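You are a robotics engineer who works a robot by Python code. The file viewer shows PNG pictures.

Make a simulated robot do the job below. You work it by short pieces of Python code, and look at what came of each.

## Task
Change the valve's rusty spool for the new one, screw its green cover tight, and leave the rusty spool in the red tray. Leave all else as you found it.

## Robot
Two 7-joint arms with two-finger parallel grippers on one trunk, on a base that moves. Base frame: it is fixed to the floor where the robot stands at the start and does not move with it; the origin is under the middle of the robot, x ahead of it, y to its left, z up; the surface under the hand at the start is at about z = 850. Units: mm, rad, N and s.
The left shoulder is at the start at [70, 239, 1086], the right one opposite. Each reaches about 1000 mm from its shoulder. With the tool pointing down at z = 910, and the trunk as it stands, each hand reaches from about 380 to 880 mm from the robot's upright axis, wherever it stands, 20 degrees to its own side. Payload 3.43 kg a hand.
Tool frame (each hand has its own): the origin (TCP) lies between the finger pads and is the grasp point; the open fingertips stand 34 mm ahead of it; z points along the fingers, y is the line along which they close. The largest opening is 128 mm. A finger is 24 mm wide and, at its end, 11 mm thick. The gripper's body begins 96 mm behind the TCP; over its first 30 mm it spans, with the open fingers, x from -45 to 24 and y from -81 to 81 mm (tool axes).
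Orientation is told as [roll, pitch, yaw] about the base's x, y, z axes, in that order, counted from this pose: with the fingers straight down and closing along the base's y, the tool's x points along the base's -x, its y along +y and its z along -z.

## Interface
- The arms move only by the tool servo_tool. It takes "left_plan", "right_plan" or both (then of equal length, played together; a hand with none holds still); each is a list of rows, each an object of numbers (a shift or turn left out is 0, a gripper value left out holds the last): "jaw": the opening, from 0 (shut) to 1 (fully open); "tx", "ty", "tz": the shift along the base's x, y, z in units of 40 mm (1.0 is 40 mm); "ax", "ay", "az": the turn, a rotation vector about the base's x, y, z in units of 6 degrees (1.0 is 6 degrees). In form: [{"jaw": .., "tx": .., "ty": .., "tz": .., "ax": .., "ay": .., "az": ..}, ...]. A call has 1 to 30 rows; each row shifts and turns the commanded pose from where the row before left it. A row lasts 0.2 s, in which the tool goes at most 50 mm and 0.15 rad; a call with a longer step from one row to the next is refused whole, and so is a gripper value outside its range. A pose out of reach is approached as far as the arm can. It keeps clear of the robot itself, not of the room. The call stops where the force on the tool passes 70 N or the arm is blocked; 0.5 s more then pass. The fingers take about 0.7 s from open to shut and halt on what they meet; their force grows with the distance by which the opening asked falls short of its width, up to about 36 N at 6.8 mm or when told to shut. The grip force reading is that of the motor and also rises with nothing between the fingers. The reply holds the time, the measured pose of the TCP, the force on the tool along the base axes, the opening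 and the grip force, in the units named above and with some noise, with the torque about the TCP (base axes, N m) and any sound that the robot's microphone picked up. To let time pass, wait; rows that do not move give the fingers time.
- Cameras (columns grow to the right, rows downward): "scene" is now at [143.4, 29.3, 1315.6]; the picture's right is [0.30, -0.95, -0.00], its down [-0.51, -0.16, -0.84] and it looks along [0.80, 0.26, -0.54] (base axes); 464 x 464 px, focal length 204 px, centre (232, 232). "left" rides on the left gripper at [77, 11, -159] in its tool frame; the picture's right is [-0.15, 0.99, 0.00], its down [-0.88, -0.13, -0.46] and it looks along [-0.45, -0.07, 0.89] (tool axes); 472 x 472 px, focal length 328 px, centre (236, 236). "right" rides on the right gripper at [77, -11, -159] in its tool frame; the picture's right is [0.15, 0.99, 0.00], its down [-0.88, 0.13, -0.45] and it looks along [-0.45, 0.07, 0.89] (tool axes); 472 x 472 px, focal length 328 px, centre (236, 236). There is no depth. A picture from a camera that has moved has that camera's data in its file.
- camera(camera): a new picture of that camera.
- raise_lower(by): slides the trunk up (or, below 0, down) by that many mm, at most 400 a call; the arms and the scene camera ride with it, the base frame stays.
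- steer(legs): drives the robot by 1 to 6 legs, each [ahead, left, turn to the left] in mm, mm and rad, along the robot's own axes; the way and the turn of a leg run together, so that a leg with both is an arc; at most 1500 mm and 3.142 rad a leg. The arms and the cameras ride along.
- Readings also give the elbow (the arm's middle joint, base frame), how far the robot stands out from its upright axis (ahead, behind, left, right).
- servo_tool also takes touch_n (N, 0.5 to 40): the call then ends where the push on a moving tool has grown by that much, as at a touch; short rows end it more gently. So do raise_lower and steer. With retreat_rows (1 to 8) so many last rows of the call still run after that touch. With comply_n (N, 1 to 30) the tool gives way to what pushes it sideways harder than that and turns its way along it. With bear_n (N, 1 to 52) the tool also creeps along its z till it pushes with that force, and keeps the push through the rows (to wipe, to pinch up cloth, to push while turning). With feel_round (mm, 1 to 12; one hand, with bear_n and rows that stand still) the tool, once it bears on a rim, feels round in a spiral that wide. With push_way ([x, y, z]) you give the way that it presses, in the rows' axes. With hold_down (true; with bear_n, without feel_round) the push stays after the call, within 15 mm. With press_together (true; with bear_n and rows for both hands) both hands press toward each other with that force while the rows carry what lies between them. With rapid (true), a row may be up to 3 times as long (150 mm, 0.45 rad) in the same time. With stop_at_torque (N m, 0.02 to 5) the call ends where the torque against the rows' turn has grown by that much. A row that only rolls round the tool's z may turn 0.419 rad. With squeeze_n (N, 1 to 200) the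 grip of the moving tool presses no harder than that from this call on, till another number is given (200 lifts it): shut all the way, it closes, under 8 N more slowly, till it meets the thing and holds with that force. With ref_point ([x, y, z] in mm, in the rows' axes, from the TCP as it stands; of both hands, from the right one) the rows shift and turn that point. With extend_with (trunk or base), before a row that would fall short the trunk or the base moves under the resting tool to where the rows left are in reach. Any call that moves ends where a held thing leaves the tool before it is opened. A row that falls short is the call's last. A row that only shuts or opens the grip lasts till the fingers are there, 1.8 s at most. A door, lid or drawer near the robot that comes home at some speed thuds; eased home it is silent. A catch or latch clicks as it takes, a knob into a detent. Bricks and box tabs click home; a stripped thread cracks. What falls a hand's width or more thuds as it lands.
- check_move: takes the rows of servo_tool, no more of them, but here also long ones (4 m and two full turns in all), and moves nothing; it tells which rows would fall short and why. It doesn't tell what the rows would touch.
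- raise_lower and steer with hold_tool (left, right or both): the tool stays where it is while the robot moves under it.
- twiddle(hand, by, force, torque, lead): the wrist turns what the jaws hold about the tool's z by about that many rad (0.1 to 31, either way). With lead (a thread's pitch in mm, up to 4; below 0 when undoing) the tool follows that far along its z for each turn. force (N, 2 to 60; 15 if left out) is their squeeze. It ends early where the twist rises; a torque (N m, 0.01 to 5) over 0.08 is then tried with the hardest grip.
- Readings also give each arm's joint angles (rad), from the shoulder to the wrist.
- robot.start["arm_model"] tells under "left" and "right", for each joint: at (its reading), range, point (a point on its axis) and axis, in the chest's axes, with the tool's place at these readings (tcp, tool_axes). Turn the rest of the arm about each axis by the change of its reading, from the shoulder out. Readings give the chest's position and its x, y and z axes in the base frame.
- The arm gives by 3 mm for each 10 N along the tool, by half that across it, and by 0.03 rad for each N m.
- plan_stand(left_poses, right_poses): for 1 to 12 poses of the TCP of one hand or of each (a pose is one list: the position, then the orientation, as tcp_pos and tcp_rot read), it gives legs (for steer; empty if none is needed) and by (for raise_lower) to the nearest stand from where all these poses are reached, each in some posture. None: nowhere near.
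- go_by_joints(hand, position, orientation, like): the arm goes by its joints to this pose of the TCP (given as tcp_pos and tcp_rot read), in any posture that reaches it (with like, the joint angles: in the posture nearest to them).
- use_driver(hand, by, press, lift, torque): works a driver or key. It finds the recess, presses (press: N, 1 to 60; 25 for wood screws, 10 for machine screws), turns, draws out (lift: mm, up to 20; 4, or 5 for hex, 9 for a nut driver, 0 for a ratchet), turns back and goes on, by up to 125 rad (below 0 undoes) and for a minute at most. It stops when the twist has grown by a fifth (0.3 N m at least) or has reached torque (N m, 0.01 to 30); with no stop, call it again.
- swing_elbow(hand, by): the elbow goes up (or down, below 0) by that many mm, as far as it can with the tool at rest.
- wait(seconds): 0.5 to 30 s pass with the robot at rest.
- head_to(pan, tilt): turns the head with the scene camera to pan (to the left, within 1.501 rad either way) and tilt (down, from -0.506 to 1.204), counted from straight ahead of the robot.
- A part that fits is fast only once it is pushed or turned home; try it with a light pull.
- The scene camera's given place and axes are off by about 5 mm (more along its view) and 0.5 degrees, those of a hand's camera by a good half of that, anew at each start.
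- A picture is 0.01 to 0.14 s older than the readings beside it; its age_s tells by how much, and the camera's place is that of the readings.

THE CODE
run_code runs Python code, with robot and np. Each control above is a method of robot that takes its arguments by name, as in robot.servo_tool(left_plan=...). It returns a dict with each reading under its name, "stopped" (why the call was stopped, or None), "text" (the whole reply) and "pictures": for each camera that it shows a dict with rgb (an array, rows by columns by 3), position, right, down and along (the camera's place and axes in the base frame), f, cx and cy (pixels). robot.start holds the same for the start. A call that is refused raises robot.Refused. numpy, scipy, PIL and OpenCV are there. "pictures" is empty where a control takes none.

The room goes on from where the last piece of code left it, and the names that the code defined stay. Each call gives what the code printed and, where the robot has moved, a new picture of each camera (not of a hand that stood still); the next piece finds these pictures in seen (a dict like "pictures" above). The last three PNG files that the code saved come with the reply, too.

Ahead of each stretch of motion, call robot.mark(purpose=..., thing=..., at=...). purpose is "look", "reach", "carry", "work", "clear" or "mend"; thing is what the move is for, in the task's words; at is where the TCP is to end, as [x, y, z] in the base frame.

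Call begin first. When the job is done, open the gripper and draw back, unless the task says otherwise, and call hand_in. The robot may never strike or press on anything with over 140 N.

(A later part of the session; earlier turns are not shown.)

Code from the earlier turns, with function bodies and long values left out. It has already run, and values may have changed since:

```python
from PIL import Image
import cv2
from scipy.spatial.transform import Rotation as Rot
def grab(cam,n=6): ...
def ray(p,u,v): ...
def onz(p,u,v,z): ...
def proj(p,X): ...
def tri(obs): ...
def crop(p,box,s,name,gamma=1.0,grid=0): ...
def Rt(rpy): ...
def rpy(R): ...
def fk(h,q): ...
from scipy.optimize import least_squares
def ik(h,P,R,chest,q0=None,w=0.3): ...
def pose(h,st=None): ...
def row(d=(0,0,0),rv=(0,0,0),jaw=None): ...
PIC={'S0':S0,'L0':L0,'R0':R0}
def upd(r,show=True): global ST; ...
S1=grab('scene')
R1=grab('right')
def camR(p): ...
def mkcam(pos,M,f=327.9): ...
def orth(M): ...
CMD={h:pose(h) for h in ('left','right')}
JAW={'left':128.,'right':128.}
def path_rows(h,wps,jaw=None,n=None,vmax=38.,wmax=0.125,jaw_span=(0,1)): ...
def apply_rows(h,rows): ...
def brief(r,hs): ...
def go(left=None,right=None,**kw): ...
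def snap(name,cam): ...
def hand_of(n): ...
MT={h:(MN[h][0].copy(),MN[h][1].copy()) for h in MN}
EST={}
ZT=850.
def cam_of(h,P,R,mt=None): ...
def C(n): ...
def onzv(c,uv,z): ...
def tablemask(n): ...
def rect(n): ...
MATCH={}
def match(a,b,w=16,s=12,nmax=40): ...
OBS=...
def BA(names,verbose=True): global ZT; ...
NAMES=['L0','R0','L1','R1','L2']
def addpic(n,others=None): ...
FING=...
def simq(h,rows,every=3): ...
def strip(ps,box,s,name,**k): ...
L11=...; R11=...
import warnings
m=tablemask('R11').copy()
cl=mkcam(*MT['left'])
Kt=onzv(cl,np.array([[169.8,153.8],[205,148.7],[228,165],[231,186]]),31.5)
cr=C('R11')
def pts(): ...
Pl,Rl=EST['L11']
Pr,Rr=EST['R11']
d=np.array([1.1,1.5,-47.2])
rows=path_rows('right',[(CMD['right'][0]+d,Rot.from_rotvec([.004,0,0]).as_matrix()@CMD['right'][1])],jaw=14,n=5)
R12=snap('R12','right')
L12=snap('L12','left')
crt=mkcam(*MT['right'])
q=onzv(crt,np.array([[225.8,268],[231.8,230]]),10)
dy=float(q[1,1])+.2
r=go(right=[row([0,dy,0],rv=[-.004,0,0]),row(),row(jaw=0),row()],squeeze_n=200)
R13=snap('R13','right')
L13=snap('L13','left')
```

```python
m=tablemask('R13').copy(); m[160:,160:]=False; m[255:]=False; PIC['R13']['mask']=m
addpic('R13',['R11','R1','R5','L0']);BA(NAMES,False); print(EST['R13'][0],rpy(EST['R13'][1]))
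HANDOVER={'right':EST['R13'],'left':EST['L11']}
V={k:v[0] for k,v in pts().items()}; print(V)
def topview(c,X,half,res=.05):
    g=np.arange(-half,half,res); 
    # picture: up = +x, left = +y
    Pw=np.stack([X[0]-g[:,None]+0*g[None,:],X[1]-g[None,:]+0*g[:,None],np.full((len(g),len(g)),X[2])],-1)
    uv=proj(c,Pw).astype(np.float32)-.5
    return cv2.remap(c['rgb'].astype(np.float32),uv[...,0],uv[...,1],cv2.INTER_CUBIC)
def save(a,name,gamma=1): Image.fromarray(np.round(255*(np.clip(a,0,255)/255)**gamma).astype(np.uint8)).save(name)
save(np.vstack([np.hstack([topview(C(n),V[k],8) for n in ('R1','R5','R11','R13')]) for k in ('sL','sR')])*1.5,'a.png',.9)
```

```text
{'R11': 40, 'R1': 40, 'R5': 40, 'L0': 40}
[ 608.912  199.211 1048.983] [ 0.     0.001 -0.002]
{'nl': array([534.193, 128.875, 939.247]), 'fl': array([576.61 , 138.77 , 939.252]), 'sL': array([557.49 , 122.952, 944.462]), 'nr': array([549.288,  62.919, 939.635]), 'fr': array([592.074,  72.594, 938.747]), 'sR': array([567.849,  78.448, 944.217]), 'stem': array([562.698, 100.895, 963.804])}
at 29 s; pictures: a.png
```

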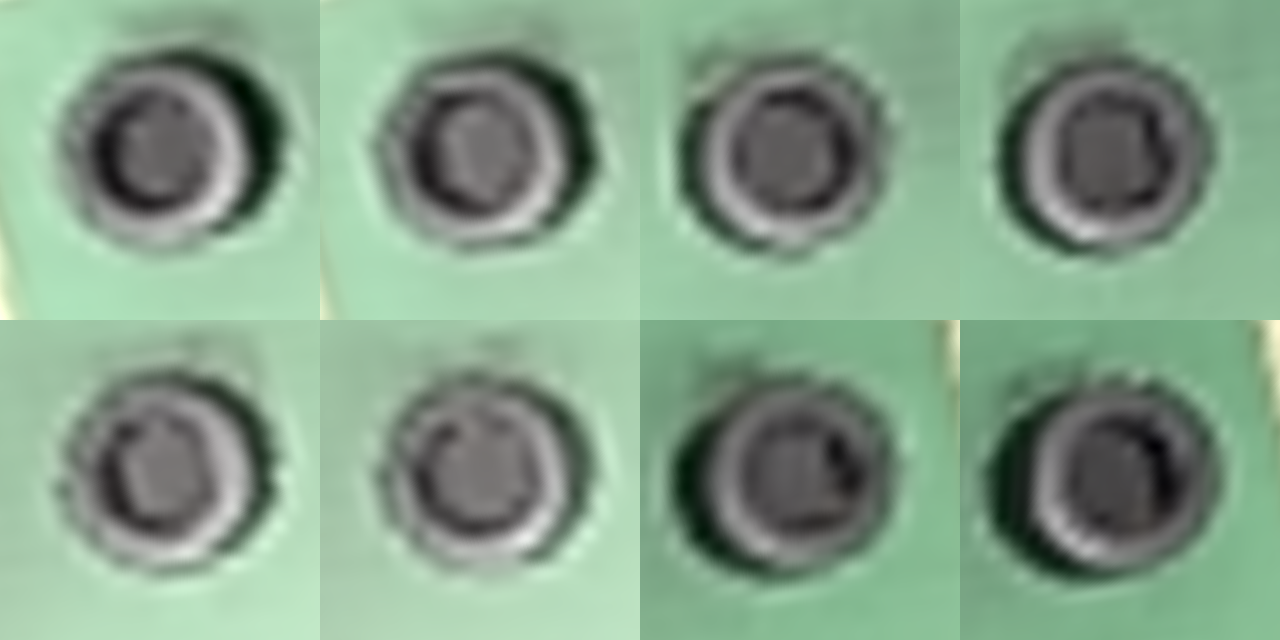

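```python
robot.mark(purpose='clear',thing='hex key',at=[655,265,1000])
CMD['right']=(EST['R13'][0].copy(),CMD['right'][1])
P=CMD['left'][0]
JAW['left']=20
lrows=[row(jaw=20)]+path_rows('left',[(P+[0,16,0],None),(P+[45,35,0],None)],jaw=30,n=5)
r=go(left=lrows,squeeze_n=200)
TIP=np.array([0,0,102.8])
robot.mark(purpose='carry',thing='hex key',at=[557.5,123,1056])
rrows=path_rows('right',[([582,158,1062],Rt([0,0,-1.0])),(V['sL']+[0,0,TIP[2]+8],Rt([0,0,-1.865]))],wmax=.14)
r=go(right=rrows)
R14=snap('R14','right');L14=snap('L14','left')
crop(R14,(190,130,290,210),10,'a.png',grid=5,gamma=.8);crop(L14,(280,160,400,260),9,'b.png',grid=5,gamma=.8)
```

```text
t 30.4 stopped: None
left pos [653.0, 266.9, 1001.0] rot [-1.657, 1.565, -0.089] | cmd [ 655.   266.5 1000. ] [-1.571  1.571  0.   ]
   F [0.0, -0.3, -0.3] T [-0.01, -0.03, -0.01] gap 29.9 grip 0.1 q [1.286, 1.194, -1.447, 1.979, -0.066, 0.791, -1.705]
   >> left joints allow a turn about the tool's z of: [2.269, -5.236]
t 34.4 stopped: None
right pos [557.8, 124.1, 1055.2] rot [0.004, -0.002, -1.862] | cmd [ 557.49   122.952 1055.262] [ 0.     0.    -1.865]
   F [0.3, 0.1, -0.7] T [0.02, -0.02, -0.03] gap 4.4 grip 35.9 q [2.293, 0.208, -1.778, 1.965, -0.918, 1.3, 0.309]
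   >> right joints allow a turn about the tool's z of: [3.665, -3.665]
at 34 s; pictures: scene, right, left, a.png, b.png
```

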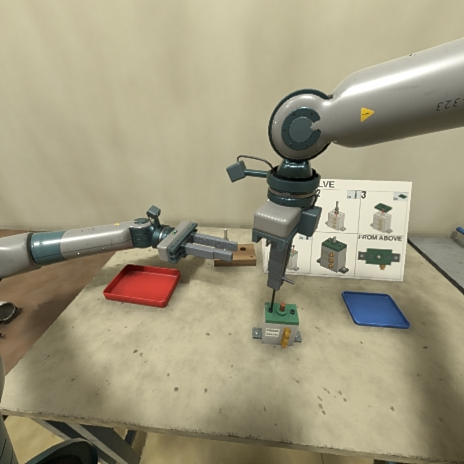

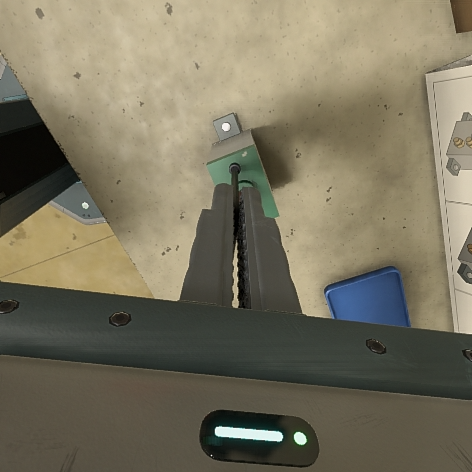

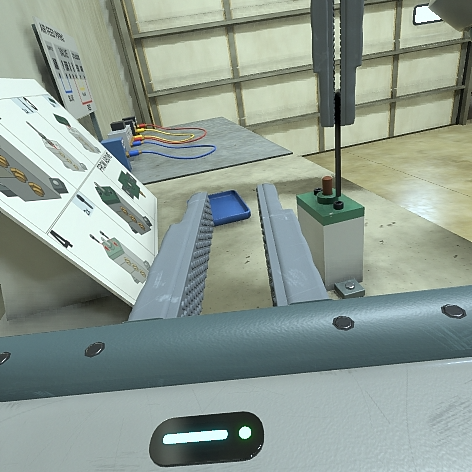

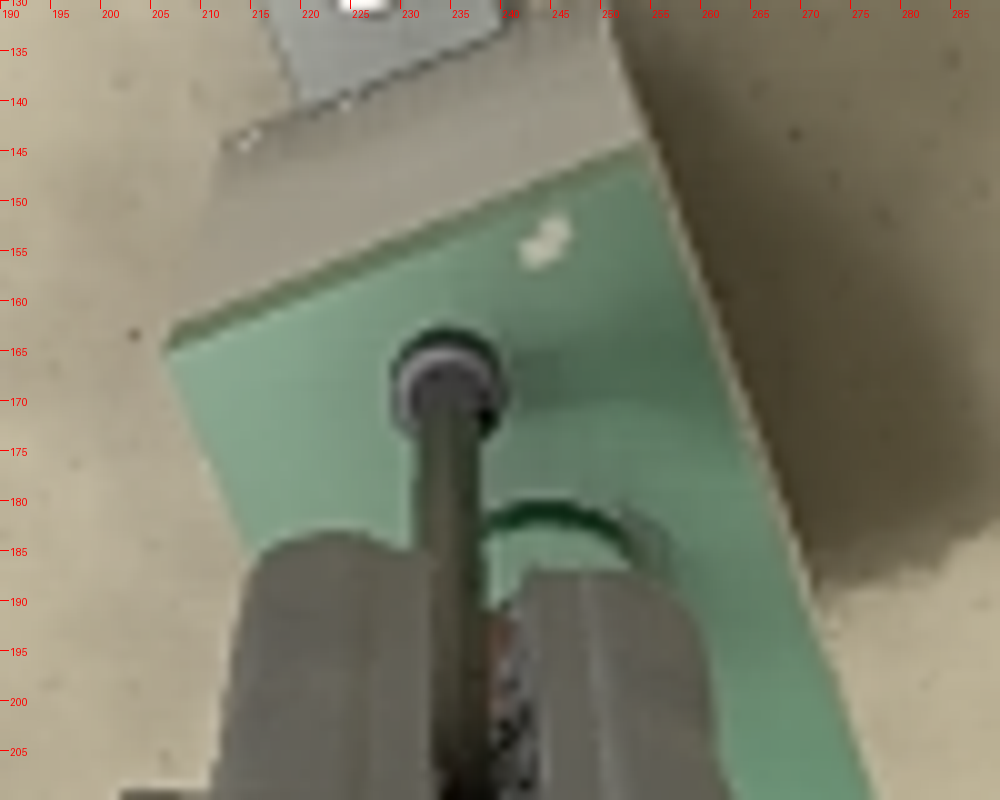

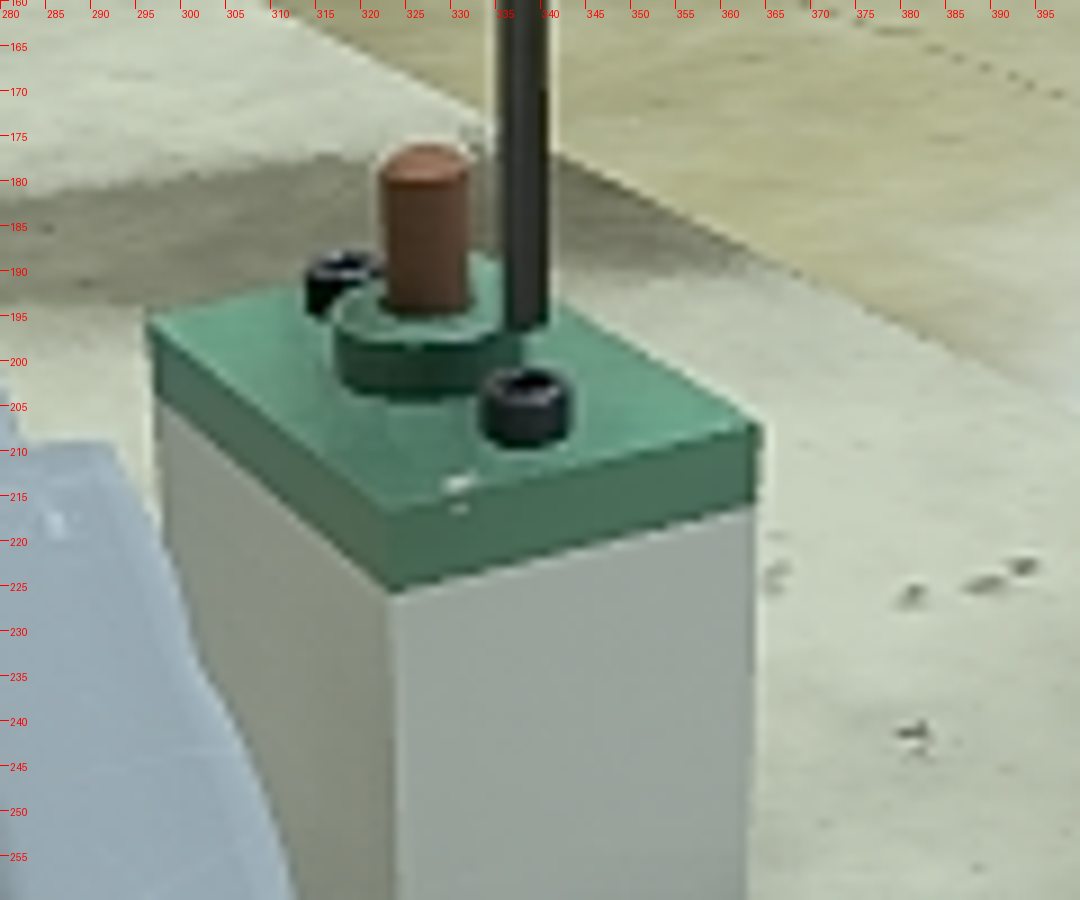

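```python
OBS['nl'].update(R14=(206.4,165.2),L14=(364.7,206.9)); OBS['fl'].update(R14=(255.2,146.4),L14=(323.4,216.8)); OBS['sL'].update(R14=(235,169.8),L14=(338.4,202.8))
OBS['fr'].update(L14=(296,195.5)); OBS['stem'].update(L14=(327.2,178.2)); OBS['sR'].update(L14=(318.2,189.6))
m=tablemask('R14').copy(); m[100:,175:300]=False; m[:,415:]=False; PIC['R14']['mask']=m
addpic('R14',['R11','R1','R5','L0']);NAMES.append('L14');BA(NAMES,False); print(EST['R14'][0],rpy(EST['R14'][1]),ZT)
V={k:v[0] for k,v in pts().items()}; print(V)
T,res=tri([(C('L14'),338.3,195.7),(C('R14'),234.8,172.3)]); print('tip',T,res,T-V['sL'],EST['R14'][1].T@(T-EST['R14'][0]))
# poster plane
A=onzv(C('R14'),np.array([[426,73.]]),ZT+2)[0]; u=np.array([np.sin(.226),-np.cos(.226),0]); 
o,dd=ray(S1,269,177); tt=((A-o)@u)/(dd@u); B=o+tt*dd; v=(B-A)/np.linalg.norm(B-A); print(A,B,v)
gs,gt=np.meshgrid(np.arange(0,280,.25),np.arange(140,0,-.25))
uv=proj(C('R1'),A+gs[...,None]*u+gt[...,None]*v).astype(np.float32)-.5
save(cv2.remap(R1['rgb'].astype(np.float32),uv[...,0],uv[...,1],cv2.INTER_CUBIC),'a.png')
```

```text
{'R11': 40, 'R1': 40, 'R5': 40, 'L0': 40}
[ 557.419  123.531 1055.132] [ 0.004 -0.001 -1.863] 849.5068656587447
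{'nl': array([534.15 , 129.214, 939.293]), 'fl': array([576.657, 139.01 , 939.327]), 'sL': array([557.562, 123.211, 944.592]), 'nr': array([549.259,  63.13 , 939.72 ]), 'fr': array([592.011,  72.799, 939.055]), 'sR': array([567.809,  78.643, 944.588]), 'stem': array([562.712, 101.086, 963.98 ])}
tip [557.775 123.616 952.444] [array([ 0.07, -0.  ]), array([0.08, 0.01])] [0.213 0.405 7.853] [  0.287  -0.131 102.688]
[757.713 166.2   851.507] [ 875.113  193.194 1129.272] [0.388 0.089 0.917]
at 34 s; pictures: a.png
```

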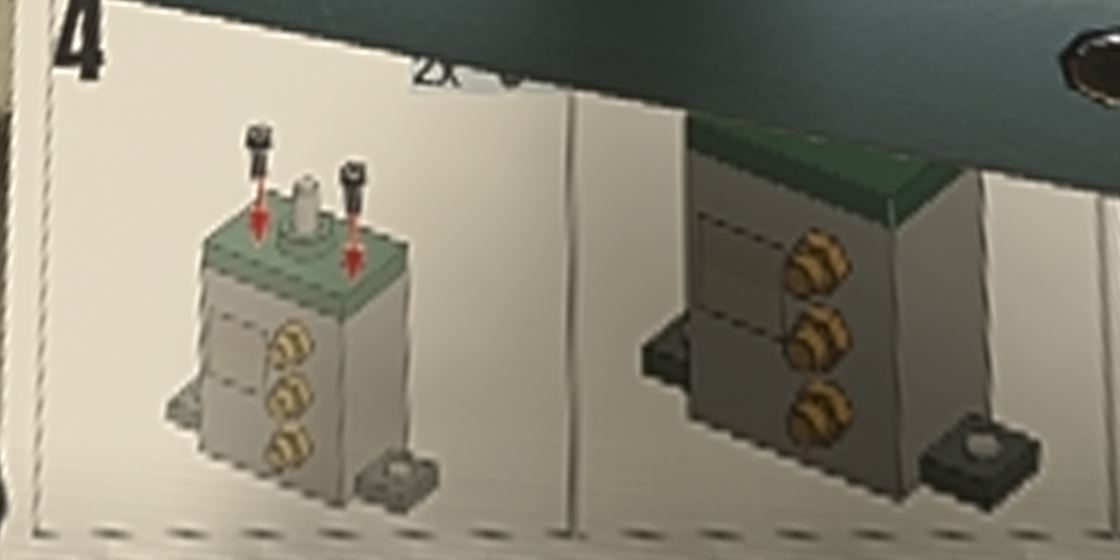

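```python
robot.mark(purpose='work',thing='left screw of the green cover',at=[557.5,123.2,1044])
def drv(**k):
    r=robot.use_driver(hand='right',**k); upd(r,False); CMD['right']=pose('right'); brief(r,['right']); return r
r=drv(by=-1.05,press=10,lift=5,torque=1.5)
R15=snap('R15','right');L15=snap('L15','left')
strip([R14,R15],(190,130,290,210),7,'a.png',grid=5,gamma=.8);strip([L14,L15],(290,70,390,240),6,'b.png',grid=10,gamma=.8)
```

```text
t 72.6 stopped: None
right pos [557.8, 123.3, 1046.3] rot [0.011, 0.002, -1.288] | cmd [ 557.8  123.3 1046.3] [ 0.011  0.002 -1.288]
   F [0.9, 0.9, 0.3] T [0.02, 0.03, 0.0] gap 4.4 grip 36.0 q [2.154, 0.23, -1.635, 1.986, -1.031, 1.412, -0.159]
   >> turned: -1.03
at 73 s; pictures: scene, right, a.png, b.png
```

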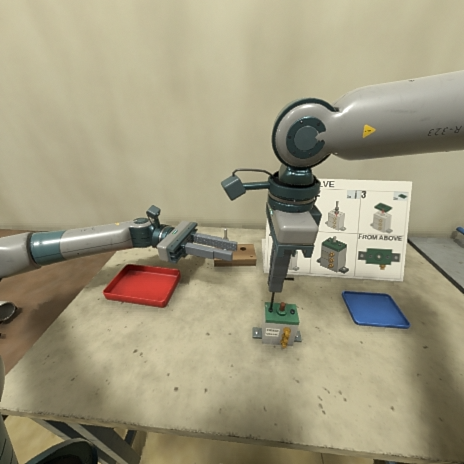

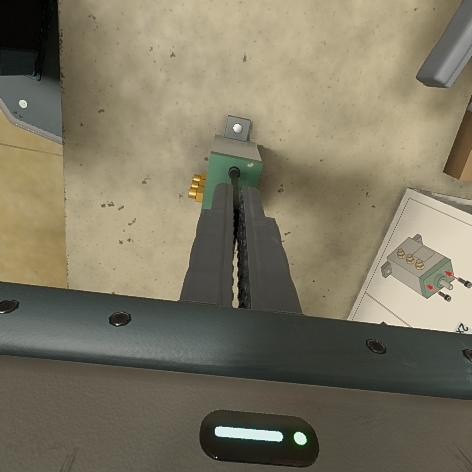

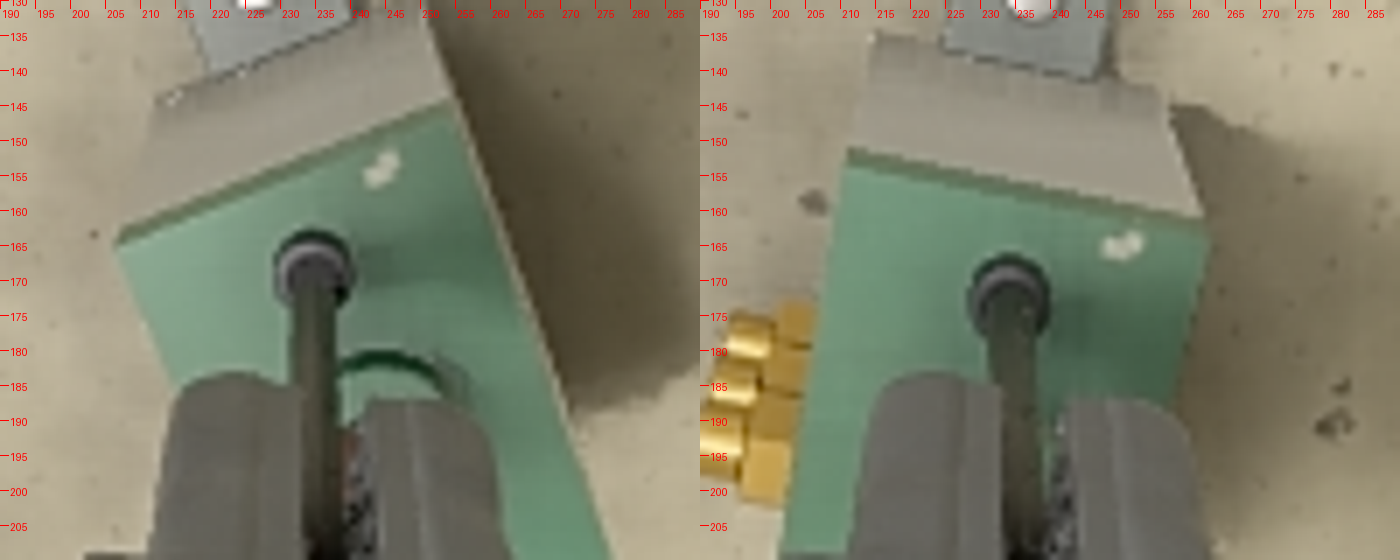

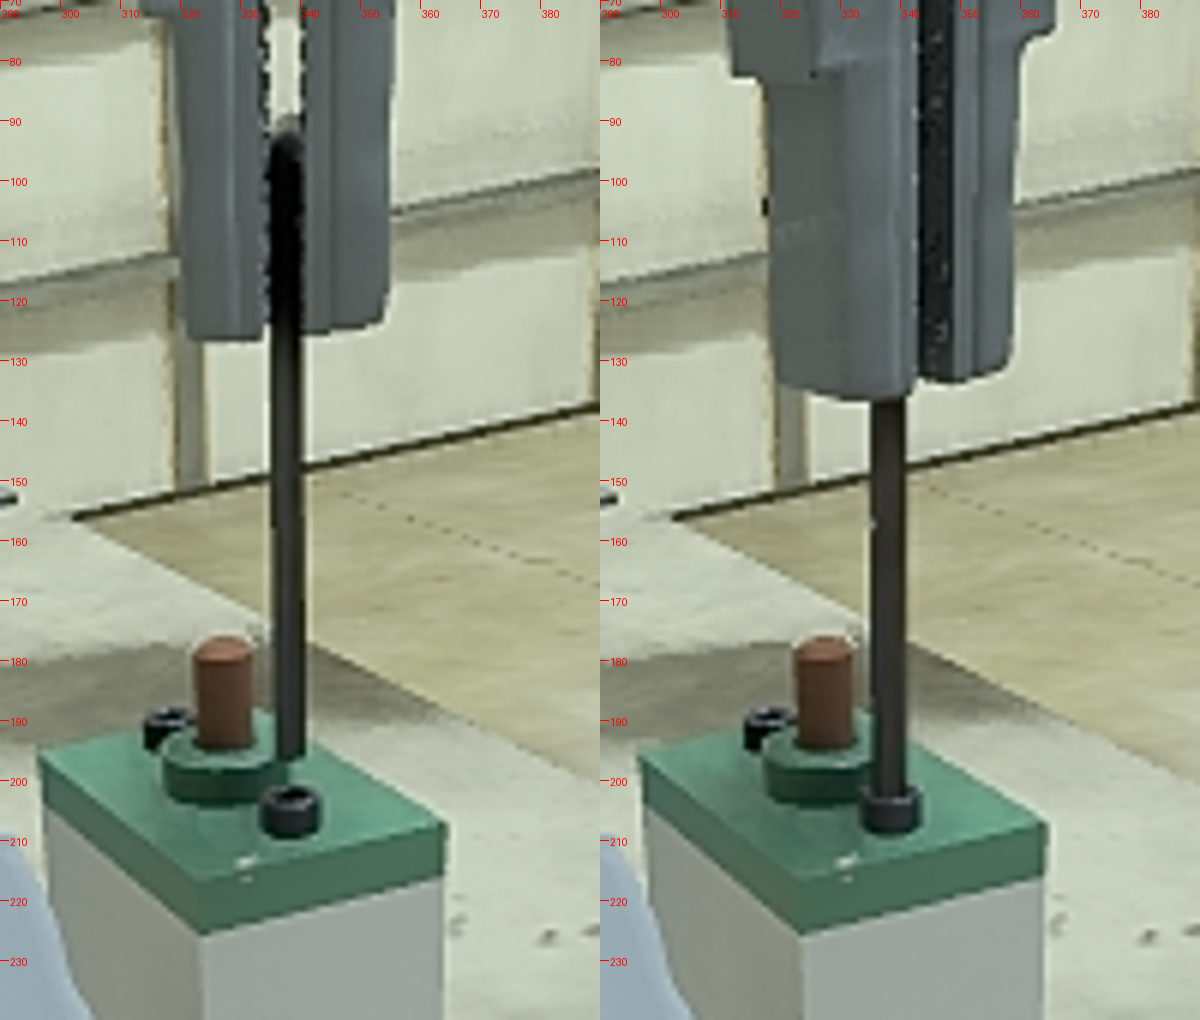

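```python
def loc(n,others,obs=None,verbose=True):
    """pose of one picture against the fixed map"""
    h=hand_of(n); EST.pop(n,None)
    cnt={o:match(n,o) for o in others}
    P0,R0_=PIC[n]['tcp']; UV=[];XW=[];W=[]
    for o in others:
        if cnt[o]: ua,ub=MATCH[(n,o)]; UV.append(ua); XW.append(onzv(C(o),ub,ZT)); W.append(np.full(len(ua),1/.3))
    for k,uv in (obs or {}).items(): UV.append([uv]);XW.append([V[k]]);W.append([1/.4])
    UV=np.vstack(UV);XW=np.vstack(XW);W=np.concatenate(W)[:,None]
    un=lambda x:(P0+x[:3],Rot.from_rotvec(x[3:]/300).as_matrix()@R0_)
    s=least_squares(lambda x:np.r_[x[:3]/.8,x[3:]/.6,((proj(cam_of(h,*un(x)),XW)-UV)*W).ravel()],np.zeros(6),loss='soft_l1',f_scale=2)
    EST[n]=un(s.x)
    if verbose: print(n,cnt,'dx',s.x,'rms',round(float(np.sqrt(np.mean(s.fun[6:]**2))),2),'->',EST[n][0],rpy(EST[n][1]))
    return EST[n]
from scipy.spatial import ConvexHull
VC=(V['nl']+V['fl']+V['nr']+V['fr'])/4
dl=(V['nl']+V['fl']-V['nr']-V['fr']); VY=np.arctan2(dl[1],dl[0])-np.pi/2; vx=np.array([np.cos(VY),np.sin(VY),0]);vy=np.array([-vx[1],vx[0],0]);ez=np.array([0,0,1.])
print(VC,VY)
POST=[A,B,A+400*u,B+400*u,A+190*vx,A+400*u+190*vx]
VAL=[np.r_[VC[:2],z]+a*vx+b*vy for a in (-40,26) for b in (-58,58) for z in (850,965)]
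def automask(n,extra=()):
    PIC[n].pop('mask',None); m=tablemask(n).astype(np.uint8); c=C(n); h=hand_of(n); P,R=PIC[n]['tcp']; g=PIC[n]['gap']/2
    bodies=[POST,VAL]+[[P+R@[x,s*y,z] for x in(-14,14) for y in (g-1,g+24) for z in(-60,36)] for s in(-1,1)]+list(extra)
    for b in bodies:
        b=np.array(b); b=b[(b-c['position'])@c['along']>15]
        if len(b)>2:
            k=np.zeros_like(m); cv2.fillConvexPoly(k,cv2.convexHull(np.round(proj(c,b)).astype(np.int32)),1); m[cv2.dilate(k,np.ones((5,5),np.uint8))>0]=0
    PIC[n]['mask']=m>0
automask('R15');P,R=loc('R15',['R14','R11','R1','R5','L0'])
print('screw top in tool',R.T@(V['sL']-P))
```

```text
[563.019 101.038 939.349] 0.2263214553794961
R15 {'R14': 40, 'R11': 40, 'R1': 40, 'R5': 40, 'L0': 40} dx [-0.794  0.199  0.762  0.962  0.04  -0.131] rms 0.22 -> [ 557.006  123.499 1047.062] [ 0.012  0.005 -1.288]
screw top in tool [ -0.955  -0.752 102.465]
at 73 s; pictures: none, as the robot has not moved
```

```python
CMD['right']=(P,R)
Rn=Rt([0,0,rpy(R)[2]]); Pn=V['sL']-Rn@np.array([-.4,-.4,102.5])
r=go(right=[row(Pn-P,Rot.from_matrix(Rn@R.T).as_rotvec()),row(),row(),row()],bear_n=7)
r=go(right=[row(rv=[0,0,.06])]*8,bear_n=7,stop_at_torque=.3)
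R16=snap('R16','right');L16=snap('L16','left');automask('R16');P,R=loc('R16',['R14','R11','R1','R5','L0']);print('screw top in tool',R.T@(V['sL']-P))
strip([L15,L16],(290,70,390,240),6,'b.png',grid=10,gamma=.8)
```

```text
t 73.8 stopped: None
right pos [558.7, 123.8, 1045.7] rot [-0.002, 0.002, -1.288] | cmd [ 558.7  123.8 1045.7] [-0.002  0.002 -1.288]
   F [0.2, 1.2, 6.8] T [0.1, -0.1, -0.01] gap 4.4 grip 36.0 q [2.147, 0.225, -1.639, 1.974, -1.026, 1.419, -0.168]
   >> left_mean force: [-0.19, -0.14, 0.0]
   >> right_mean force: [0.08, 1.11, 6.57]
   >> right joints allow a turn about the tool's z of: [4.189, -2.967]
t 76.0 stopped: None
right pos [558.2, 123.6, 1045.8] rot [0.002, 0.001, -0.808] | cmd [ 558.2  123.6 1045.8] [ 0.002  0.001 -0.808]
   F [-0.1, 1.1, 7.1] T [0.12, -0.03, 0.02] gap 4.4 grip 36.1 q [2.066, 0.229, -1.548, 1.977, -1.077, 1.503, -0.597]
   >> right joints allow a turn about the tool's z of: [4.712, -2.618]
R16 {'R14': 40, 'R11': 40, 'R1': 40, 'R5': 40, 'L0': 40} dx [-0.619  0.112 -0.217  0.023  0.209  0.175] rms 0.2 -> [ 557.581  123.712 1045.583] [ 0.002  0.002 -0.807]
screw top in tool [ -0.504  -0.516 100.99 ]
at 76 s; pictures: scene, right, b.png
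```

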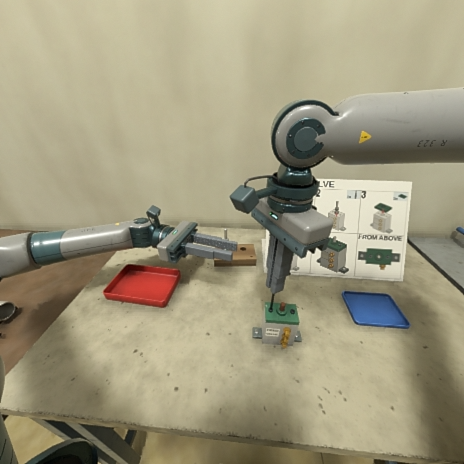

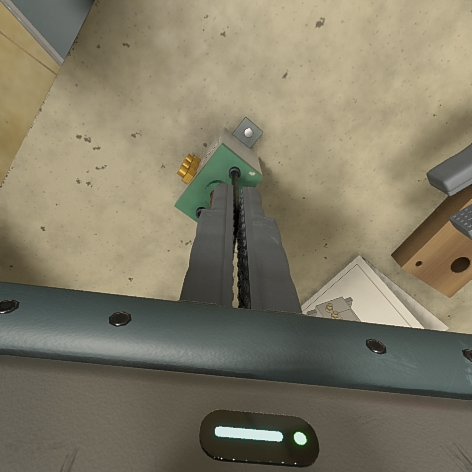

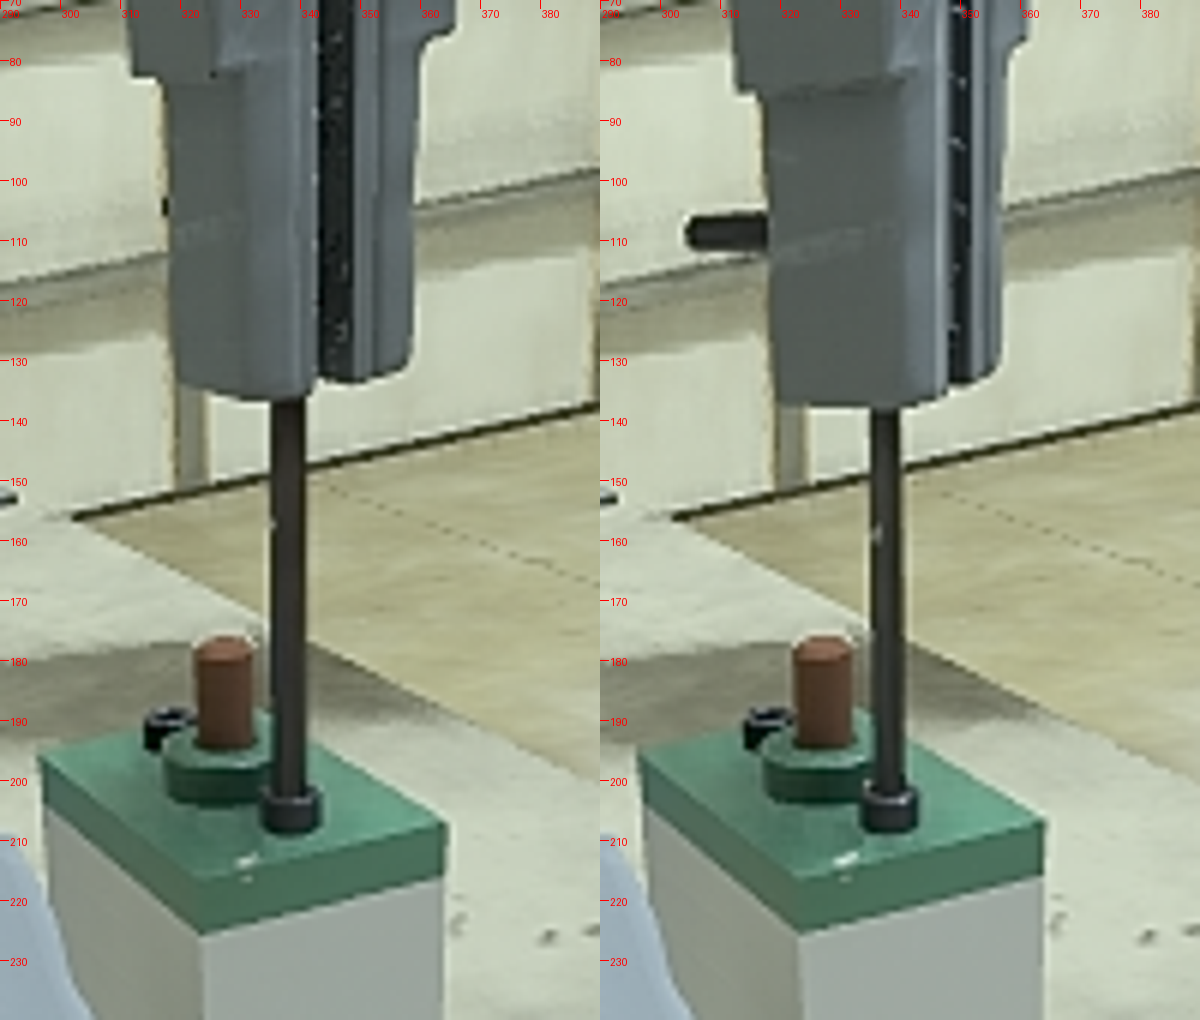

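```python
def turn_rows(a,w=.36,dz=0.):
    n=int(np.ceil(abs(a)/w))+1; k=np.ones(n); 
    if n>2: k[0]=k[-1]=.5
    k/=k.sum(); return [row([0,0,dz*x],[0,0,a*x]) for x in k]
YAW=-.808
r=go(right=turn_rows(2.0),bear_n=6,stop_at_torque=.3);YAW+=2.0
L17=snap('L17','left');R17=snap('R17','right');automask('R17');P,R=loc('R17',['R14','R11','R1','R5','L0']);print('screw top in tool',R.T@(V['sL']-P))
r=go(right=[row([0,0,6.5])]+turn_rows(-5.236-.03,.41));YAW-=5.266
L18=snap('L18','left');R18=snap('R18','right');automask('R18');P,R=loc('R18',['R14','R11','R1','R5','L0']);print('screw top in tool',R.T@(V['sL']-P))
strip([L16,L17,L18],(320,175,360,220),12,'b.png',grid=5,gamma=.8);strip([R16,R17,R18],(215,150,255,195),12,'a.png',grid=5,gamma=.7)
```

```text
t 78.1 stopped: None
right pos [558.3, 123.4, 1045.4] rot [0.0, -0.003, 1.187] | cmd [ 558.3  123.4 1045.4] [ 0.    -0.003  1.187]
   F [-0.7, 0.9, 4.2] T [0.04, 0.09, 0.0] gap 4.4 grip 36.0 q [1.785, 0.18, -1.229, 1.979, -1.223, 1.82, -2.45]
   >> right joints allow a turn about the tool's z of: [6.283, -0.524]
R17 {'R14': 40, 'R11': 40, 'R1': 40, 'R5': 40, 'L0': 40} dx [-0.285 -0.247  0.445 -0.078 -0.112  0.288] rms 0.24 -> [ 558.015  123.153 1045.845] [-0.    -0.003  1.188]
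screw top in tool [  0.409   0.487 101.252]
t 81.7 stopped: None
right pos [559.6, 122.8, 1049.0] rot [0.0, 0.0, 2.21] | cmd [ 558.3  123.4 1051.9] [ 0.    -0.003  2.204]
   F [0.1, -0.6, -0.9] T [-0.02, 0.0, -0.02] gap 4.4 grip 35.6 q [2.618, 0.066, -2.168, 1.969, -0.567, 0.984, 2.157]
   >> right joints allow a turn about the tool's z of: [1.396, -5.76]
R18 {'R14': 40, 'R11': 40, 'R1': 40, 'R5': 40, 'L0': 40} dx [-0.273  0.874  1.041 -0.438 -0.397  0.919] rms 0.24 -> [ 559.327  123.674 1050.041] [-0.     0.002  2.213]
screw top in tool [ -0.893   1.71  105.447]
at 82 s; pictures: scene, right, b.png, a.png
```

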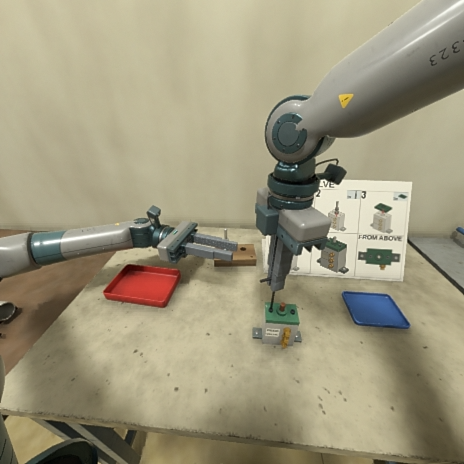

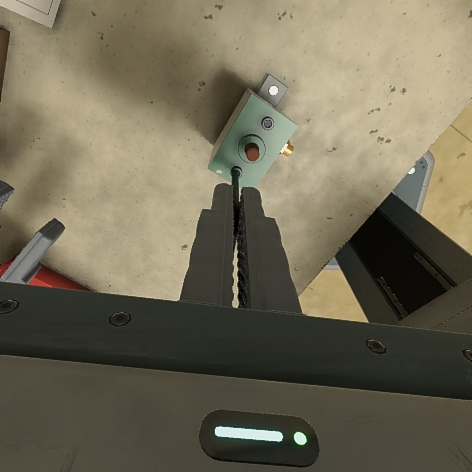

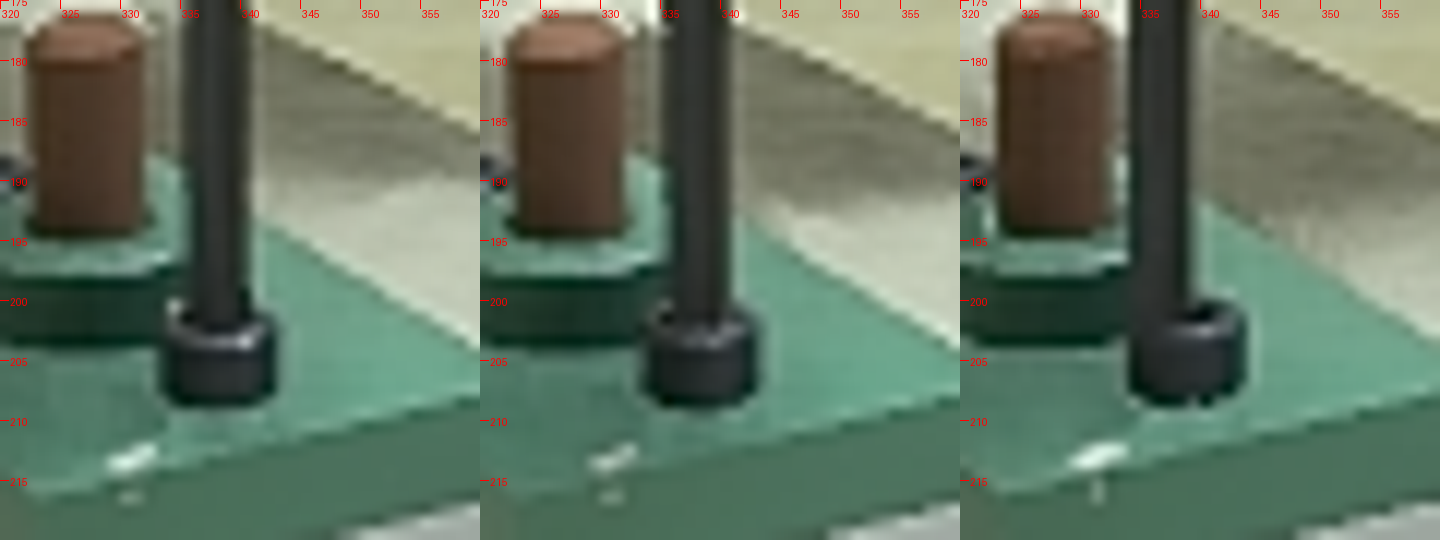

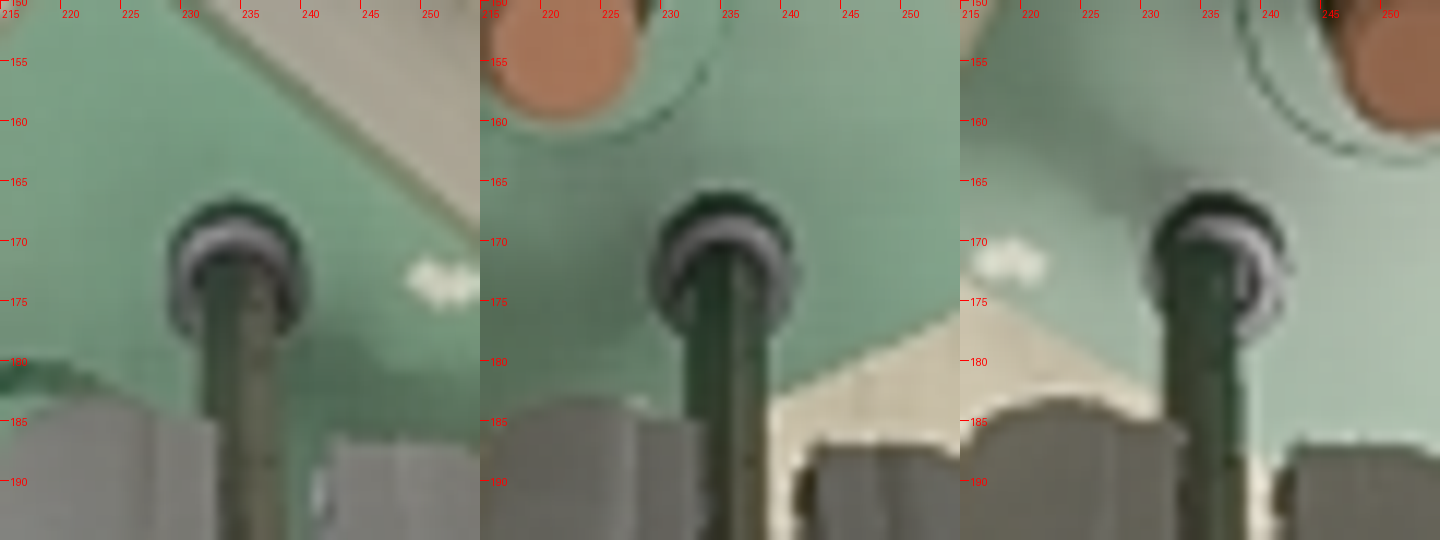

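```python
TIP=np.array([.1,-.25,102.7]); REF=['R14','R11','R1','R5','L0']; CNT=[18]
def look(verbose=False):
    CNT[0]+=1; n=str(CNT[0]); snap('R'+n,'right'); snap('L'+n,'left'); automask('R'+n); P,R=loc('R'+n,REF,verbose=verbose); return P,R,n
def tipoff(s,P,R): return P+R@TIP-V[s]
o=tipoff('sL',P,R);print(o)
r=go(right=[row([-o[0],-o[1],0]),row([0,0,-1.5])])
r=go(right=[row([0,0,-1]),row([0,0,-1]),row(),row()],bear_n=5)
P,R,n=look(True);print(tipoff('sL',P,R))
strip([L17,PIC['L'+n]],(320,175,360,220),12,'b.png',grid=5,gamma=.8);strip([R17,PIC['R'+n]],(215,150,255,195),12,'a.png',grid=5,gamma=.7)
```

```text
[2.161 0.383 2.75 ]
t 82.5 stopped: None
right pos [556.8, 123.4, 1049.4] rot [-0.002, 0.0, 2.212] | cmd [ 556.139  123.017 1050.4  ] [ 0.    -0.003  2.204]
   F [-0.1, 0.4, 0.9] T [-0.01, 0.06, 0.01] gap 4.4 grip 35.6 q [2.621, 0.068, -2.166, 1.979, -0.565, 0.979, 2.162]
   >> right joints allow a turn about the tool's z of: [1.396, -5.76]
t 83.5 stopped: None
right pos [557.1, 123.4, 1049.3] rot [0.001, -0.003, 2.212] | cmd [ 557.1  123.4 1049.3] [ 0.001 -0.003  2.212]
   F [-0.2, 0.1, 5.1] T [0.0, 0.07, -0.05] gap 4.4 grip 35.8 q [2.618, 0.068, -2.166, 1.976, -0.565, 0.981, 2.159]
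   >> left_mean force: [0.07, -0.52, 0.36]
   >> right_mean force: [-1.03, 0.1, 6.96]
   >> right joints allow a turn about the tool's z of: [1.396, -5.76]
R19 {'R14': 40, 'R11': 40, 'R1': 40, 'R5': 40, 'L0': 40} dx [-0.586 -0.369  0.295 -0.31  -0.478  0.369] rms 0.28 -> [ 556.514  123.031 1049.595] [ 0.    -0.001  2.213]
[-0.891 -0.031  2.303]
at 84 s; pictures: scene, b.png, a.png
```

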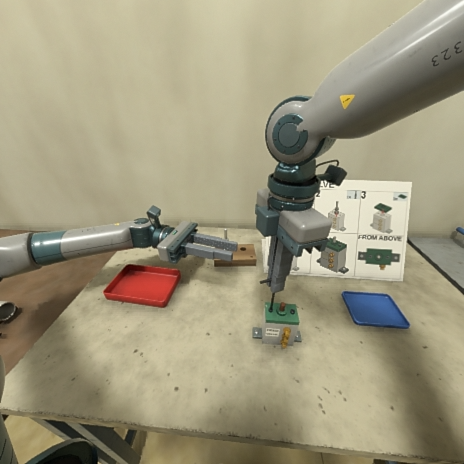

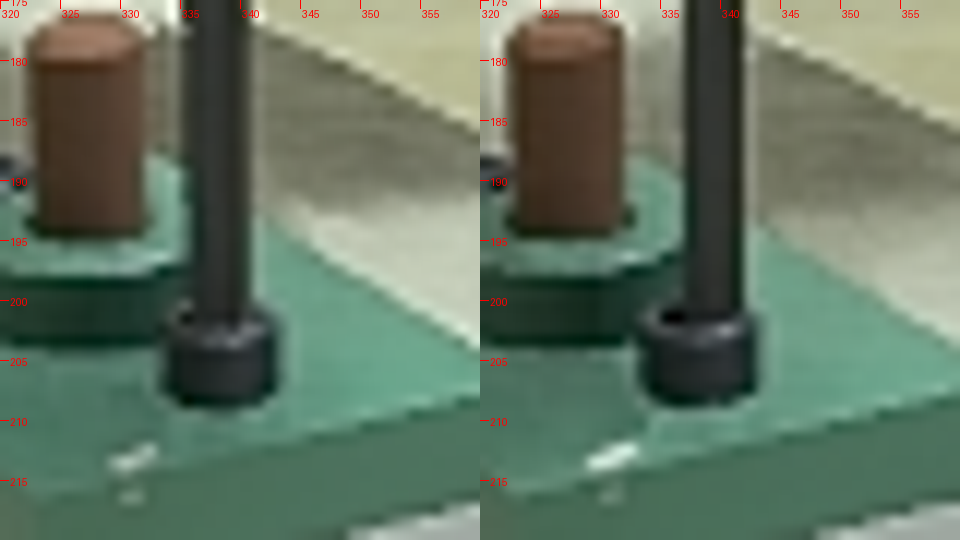

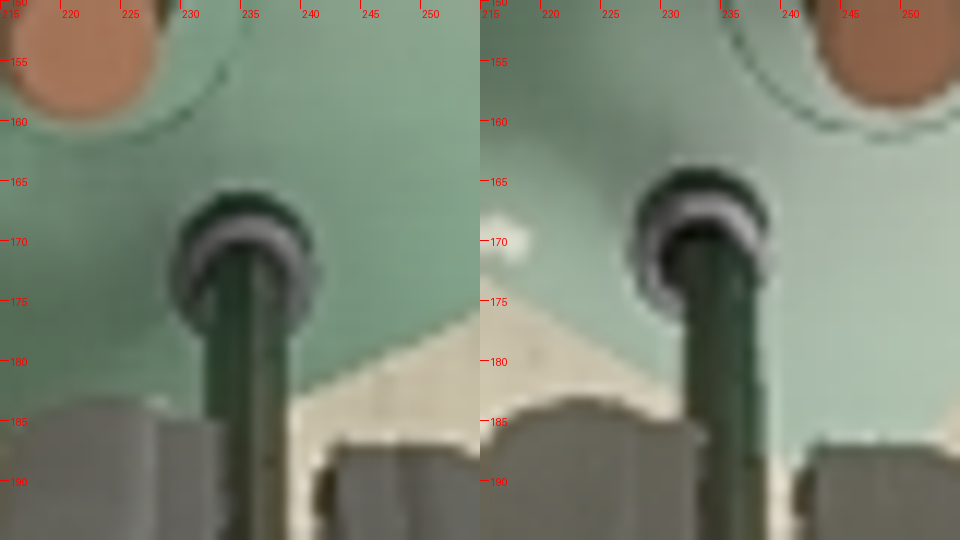

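```python
TIP[2]=104.3
r=go(right=[row([0,0,1.2]),row([.6,0,0]),row([.6,0,0]),row(),row(),row()],bear_n=3)
P,R,n=look(True);print(tipoff('sL',P,R))
strip([L17,PIC['L'+n]],(320,175,360,220),12,'b.png',grid=5,gamma=.8);strip([R17,PIC['R'+n]],(215,150,255,195),12,'a.png',grid=5,gamma=.7)
```

```text
t 85.0 stopped: None
right pos [557.2, 122.3, 1049.3] rot [-0.001, -0.001, 2.212] | cmd [ 557.2  122.3 1049.3] [-0.001 -0.001  2.212]
   F [-0.6, -0.2, 1.1] T [-0.02, -0.07, 0.02] gap 4.4 grip 36.0 q [2.618, 0.066, -2.168, 1.977, -0.569, 0.977, 2.161]
   >> left_mean force: [0.23, -0.24, -0.16]
   >> right_mean force: [-0.16, 0.09, 0.26]
   >> right joints allow a turn about the tool's z of: [1.396, -5.76]
R20 {'R14': 40, 'R11': 40, 'R1': 40, 'R5': 40, 'L0': 40} dx [ 0.486  1.015 -0.797 -0.257 -0.302  0.413] rms 0.23 -> [ 557.686  123.315 1048.503] [-0.001  0.     2.213]
[ 0.511  0.23  -0.388]
at 85 s; pictures: scene, b.png, a.png
```

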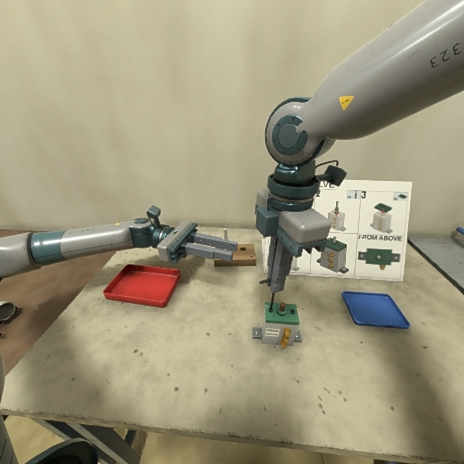

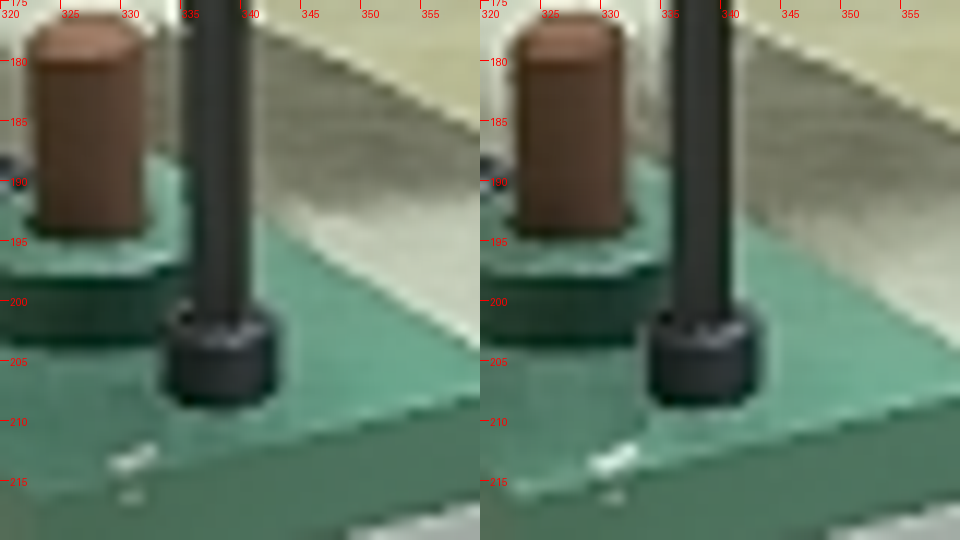

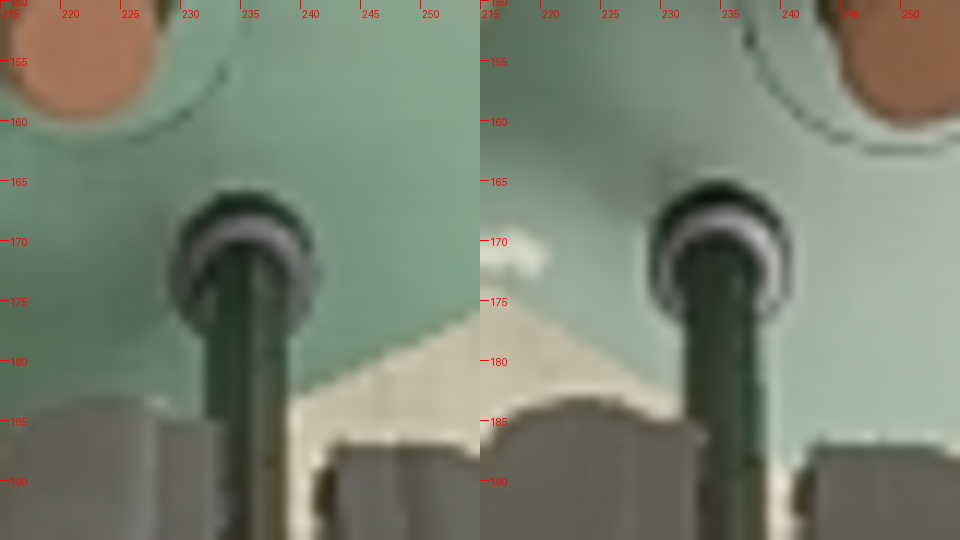

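```python
r=go(right=[row([0,0,-1.5]),row([0,0,-1.5])]+turn_rows(5.266,.33,dz=.8),bear_n=5,stop_at_torque=.3)
P,R,n=look(True);print(tipoff('sL',P,R))
strip([L14,L17,PIC['L'+n]],(320,175,360,220),12,'b.png',grid=5,gamma=.8);strip([R17,PIC['R'+n]],(215,150,255,195),12,'a.png',grid=5,gamma=.7)
```

```text
t 89.8 stopped: None
right pos [558.4, 123.6, 1046.2] rot [0.002, -0.002, 1.195] | cmd [ 558.4  123.6 1046.2] [ 0.002 -0.002  1.195]
   F [0.1, 0.0, 5.3] T [0.13, -0.07, -0.04] gap 4.4 grip 36.6 q [1.745, 0.164, -1.183, 1.979, -1.239, 1.869, -2.438]
   >> right joints allow a turn about the tool's z of: [6.283, -0.524]
R21 {'R14': 40, 'R11': 40, 'R1': 40, 'R5': 40, 'L0': 40} dx [-0.44  -0.355  0.535 -0.125  0.001 -0.097] rms 0.27 -> [ 557.96   123.245 1046.735] [ 0.002 -0.002  1.195]
[ 0.476  0.076 -2.157]
at 90 s; pictures: scene, right, b.png, a.png
```

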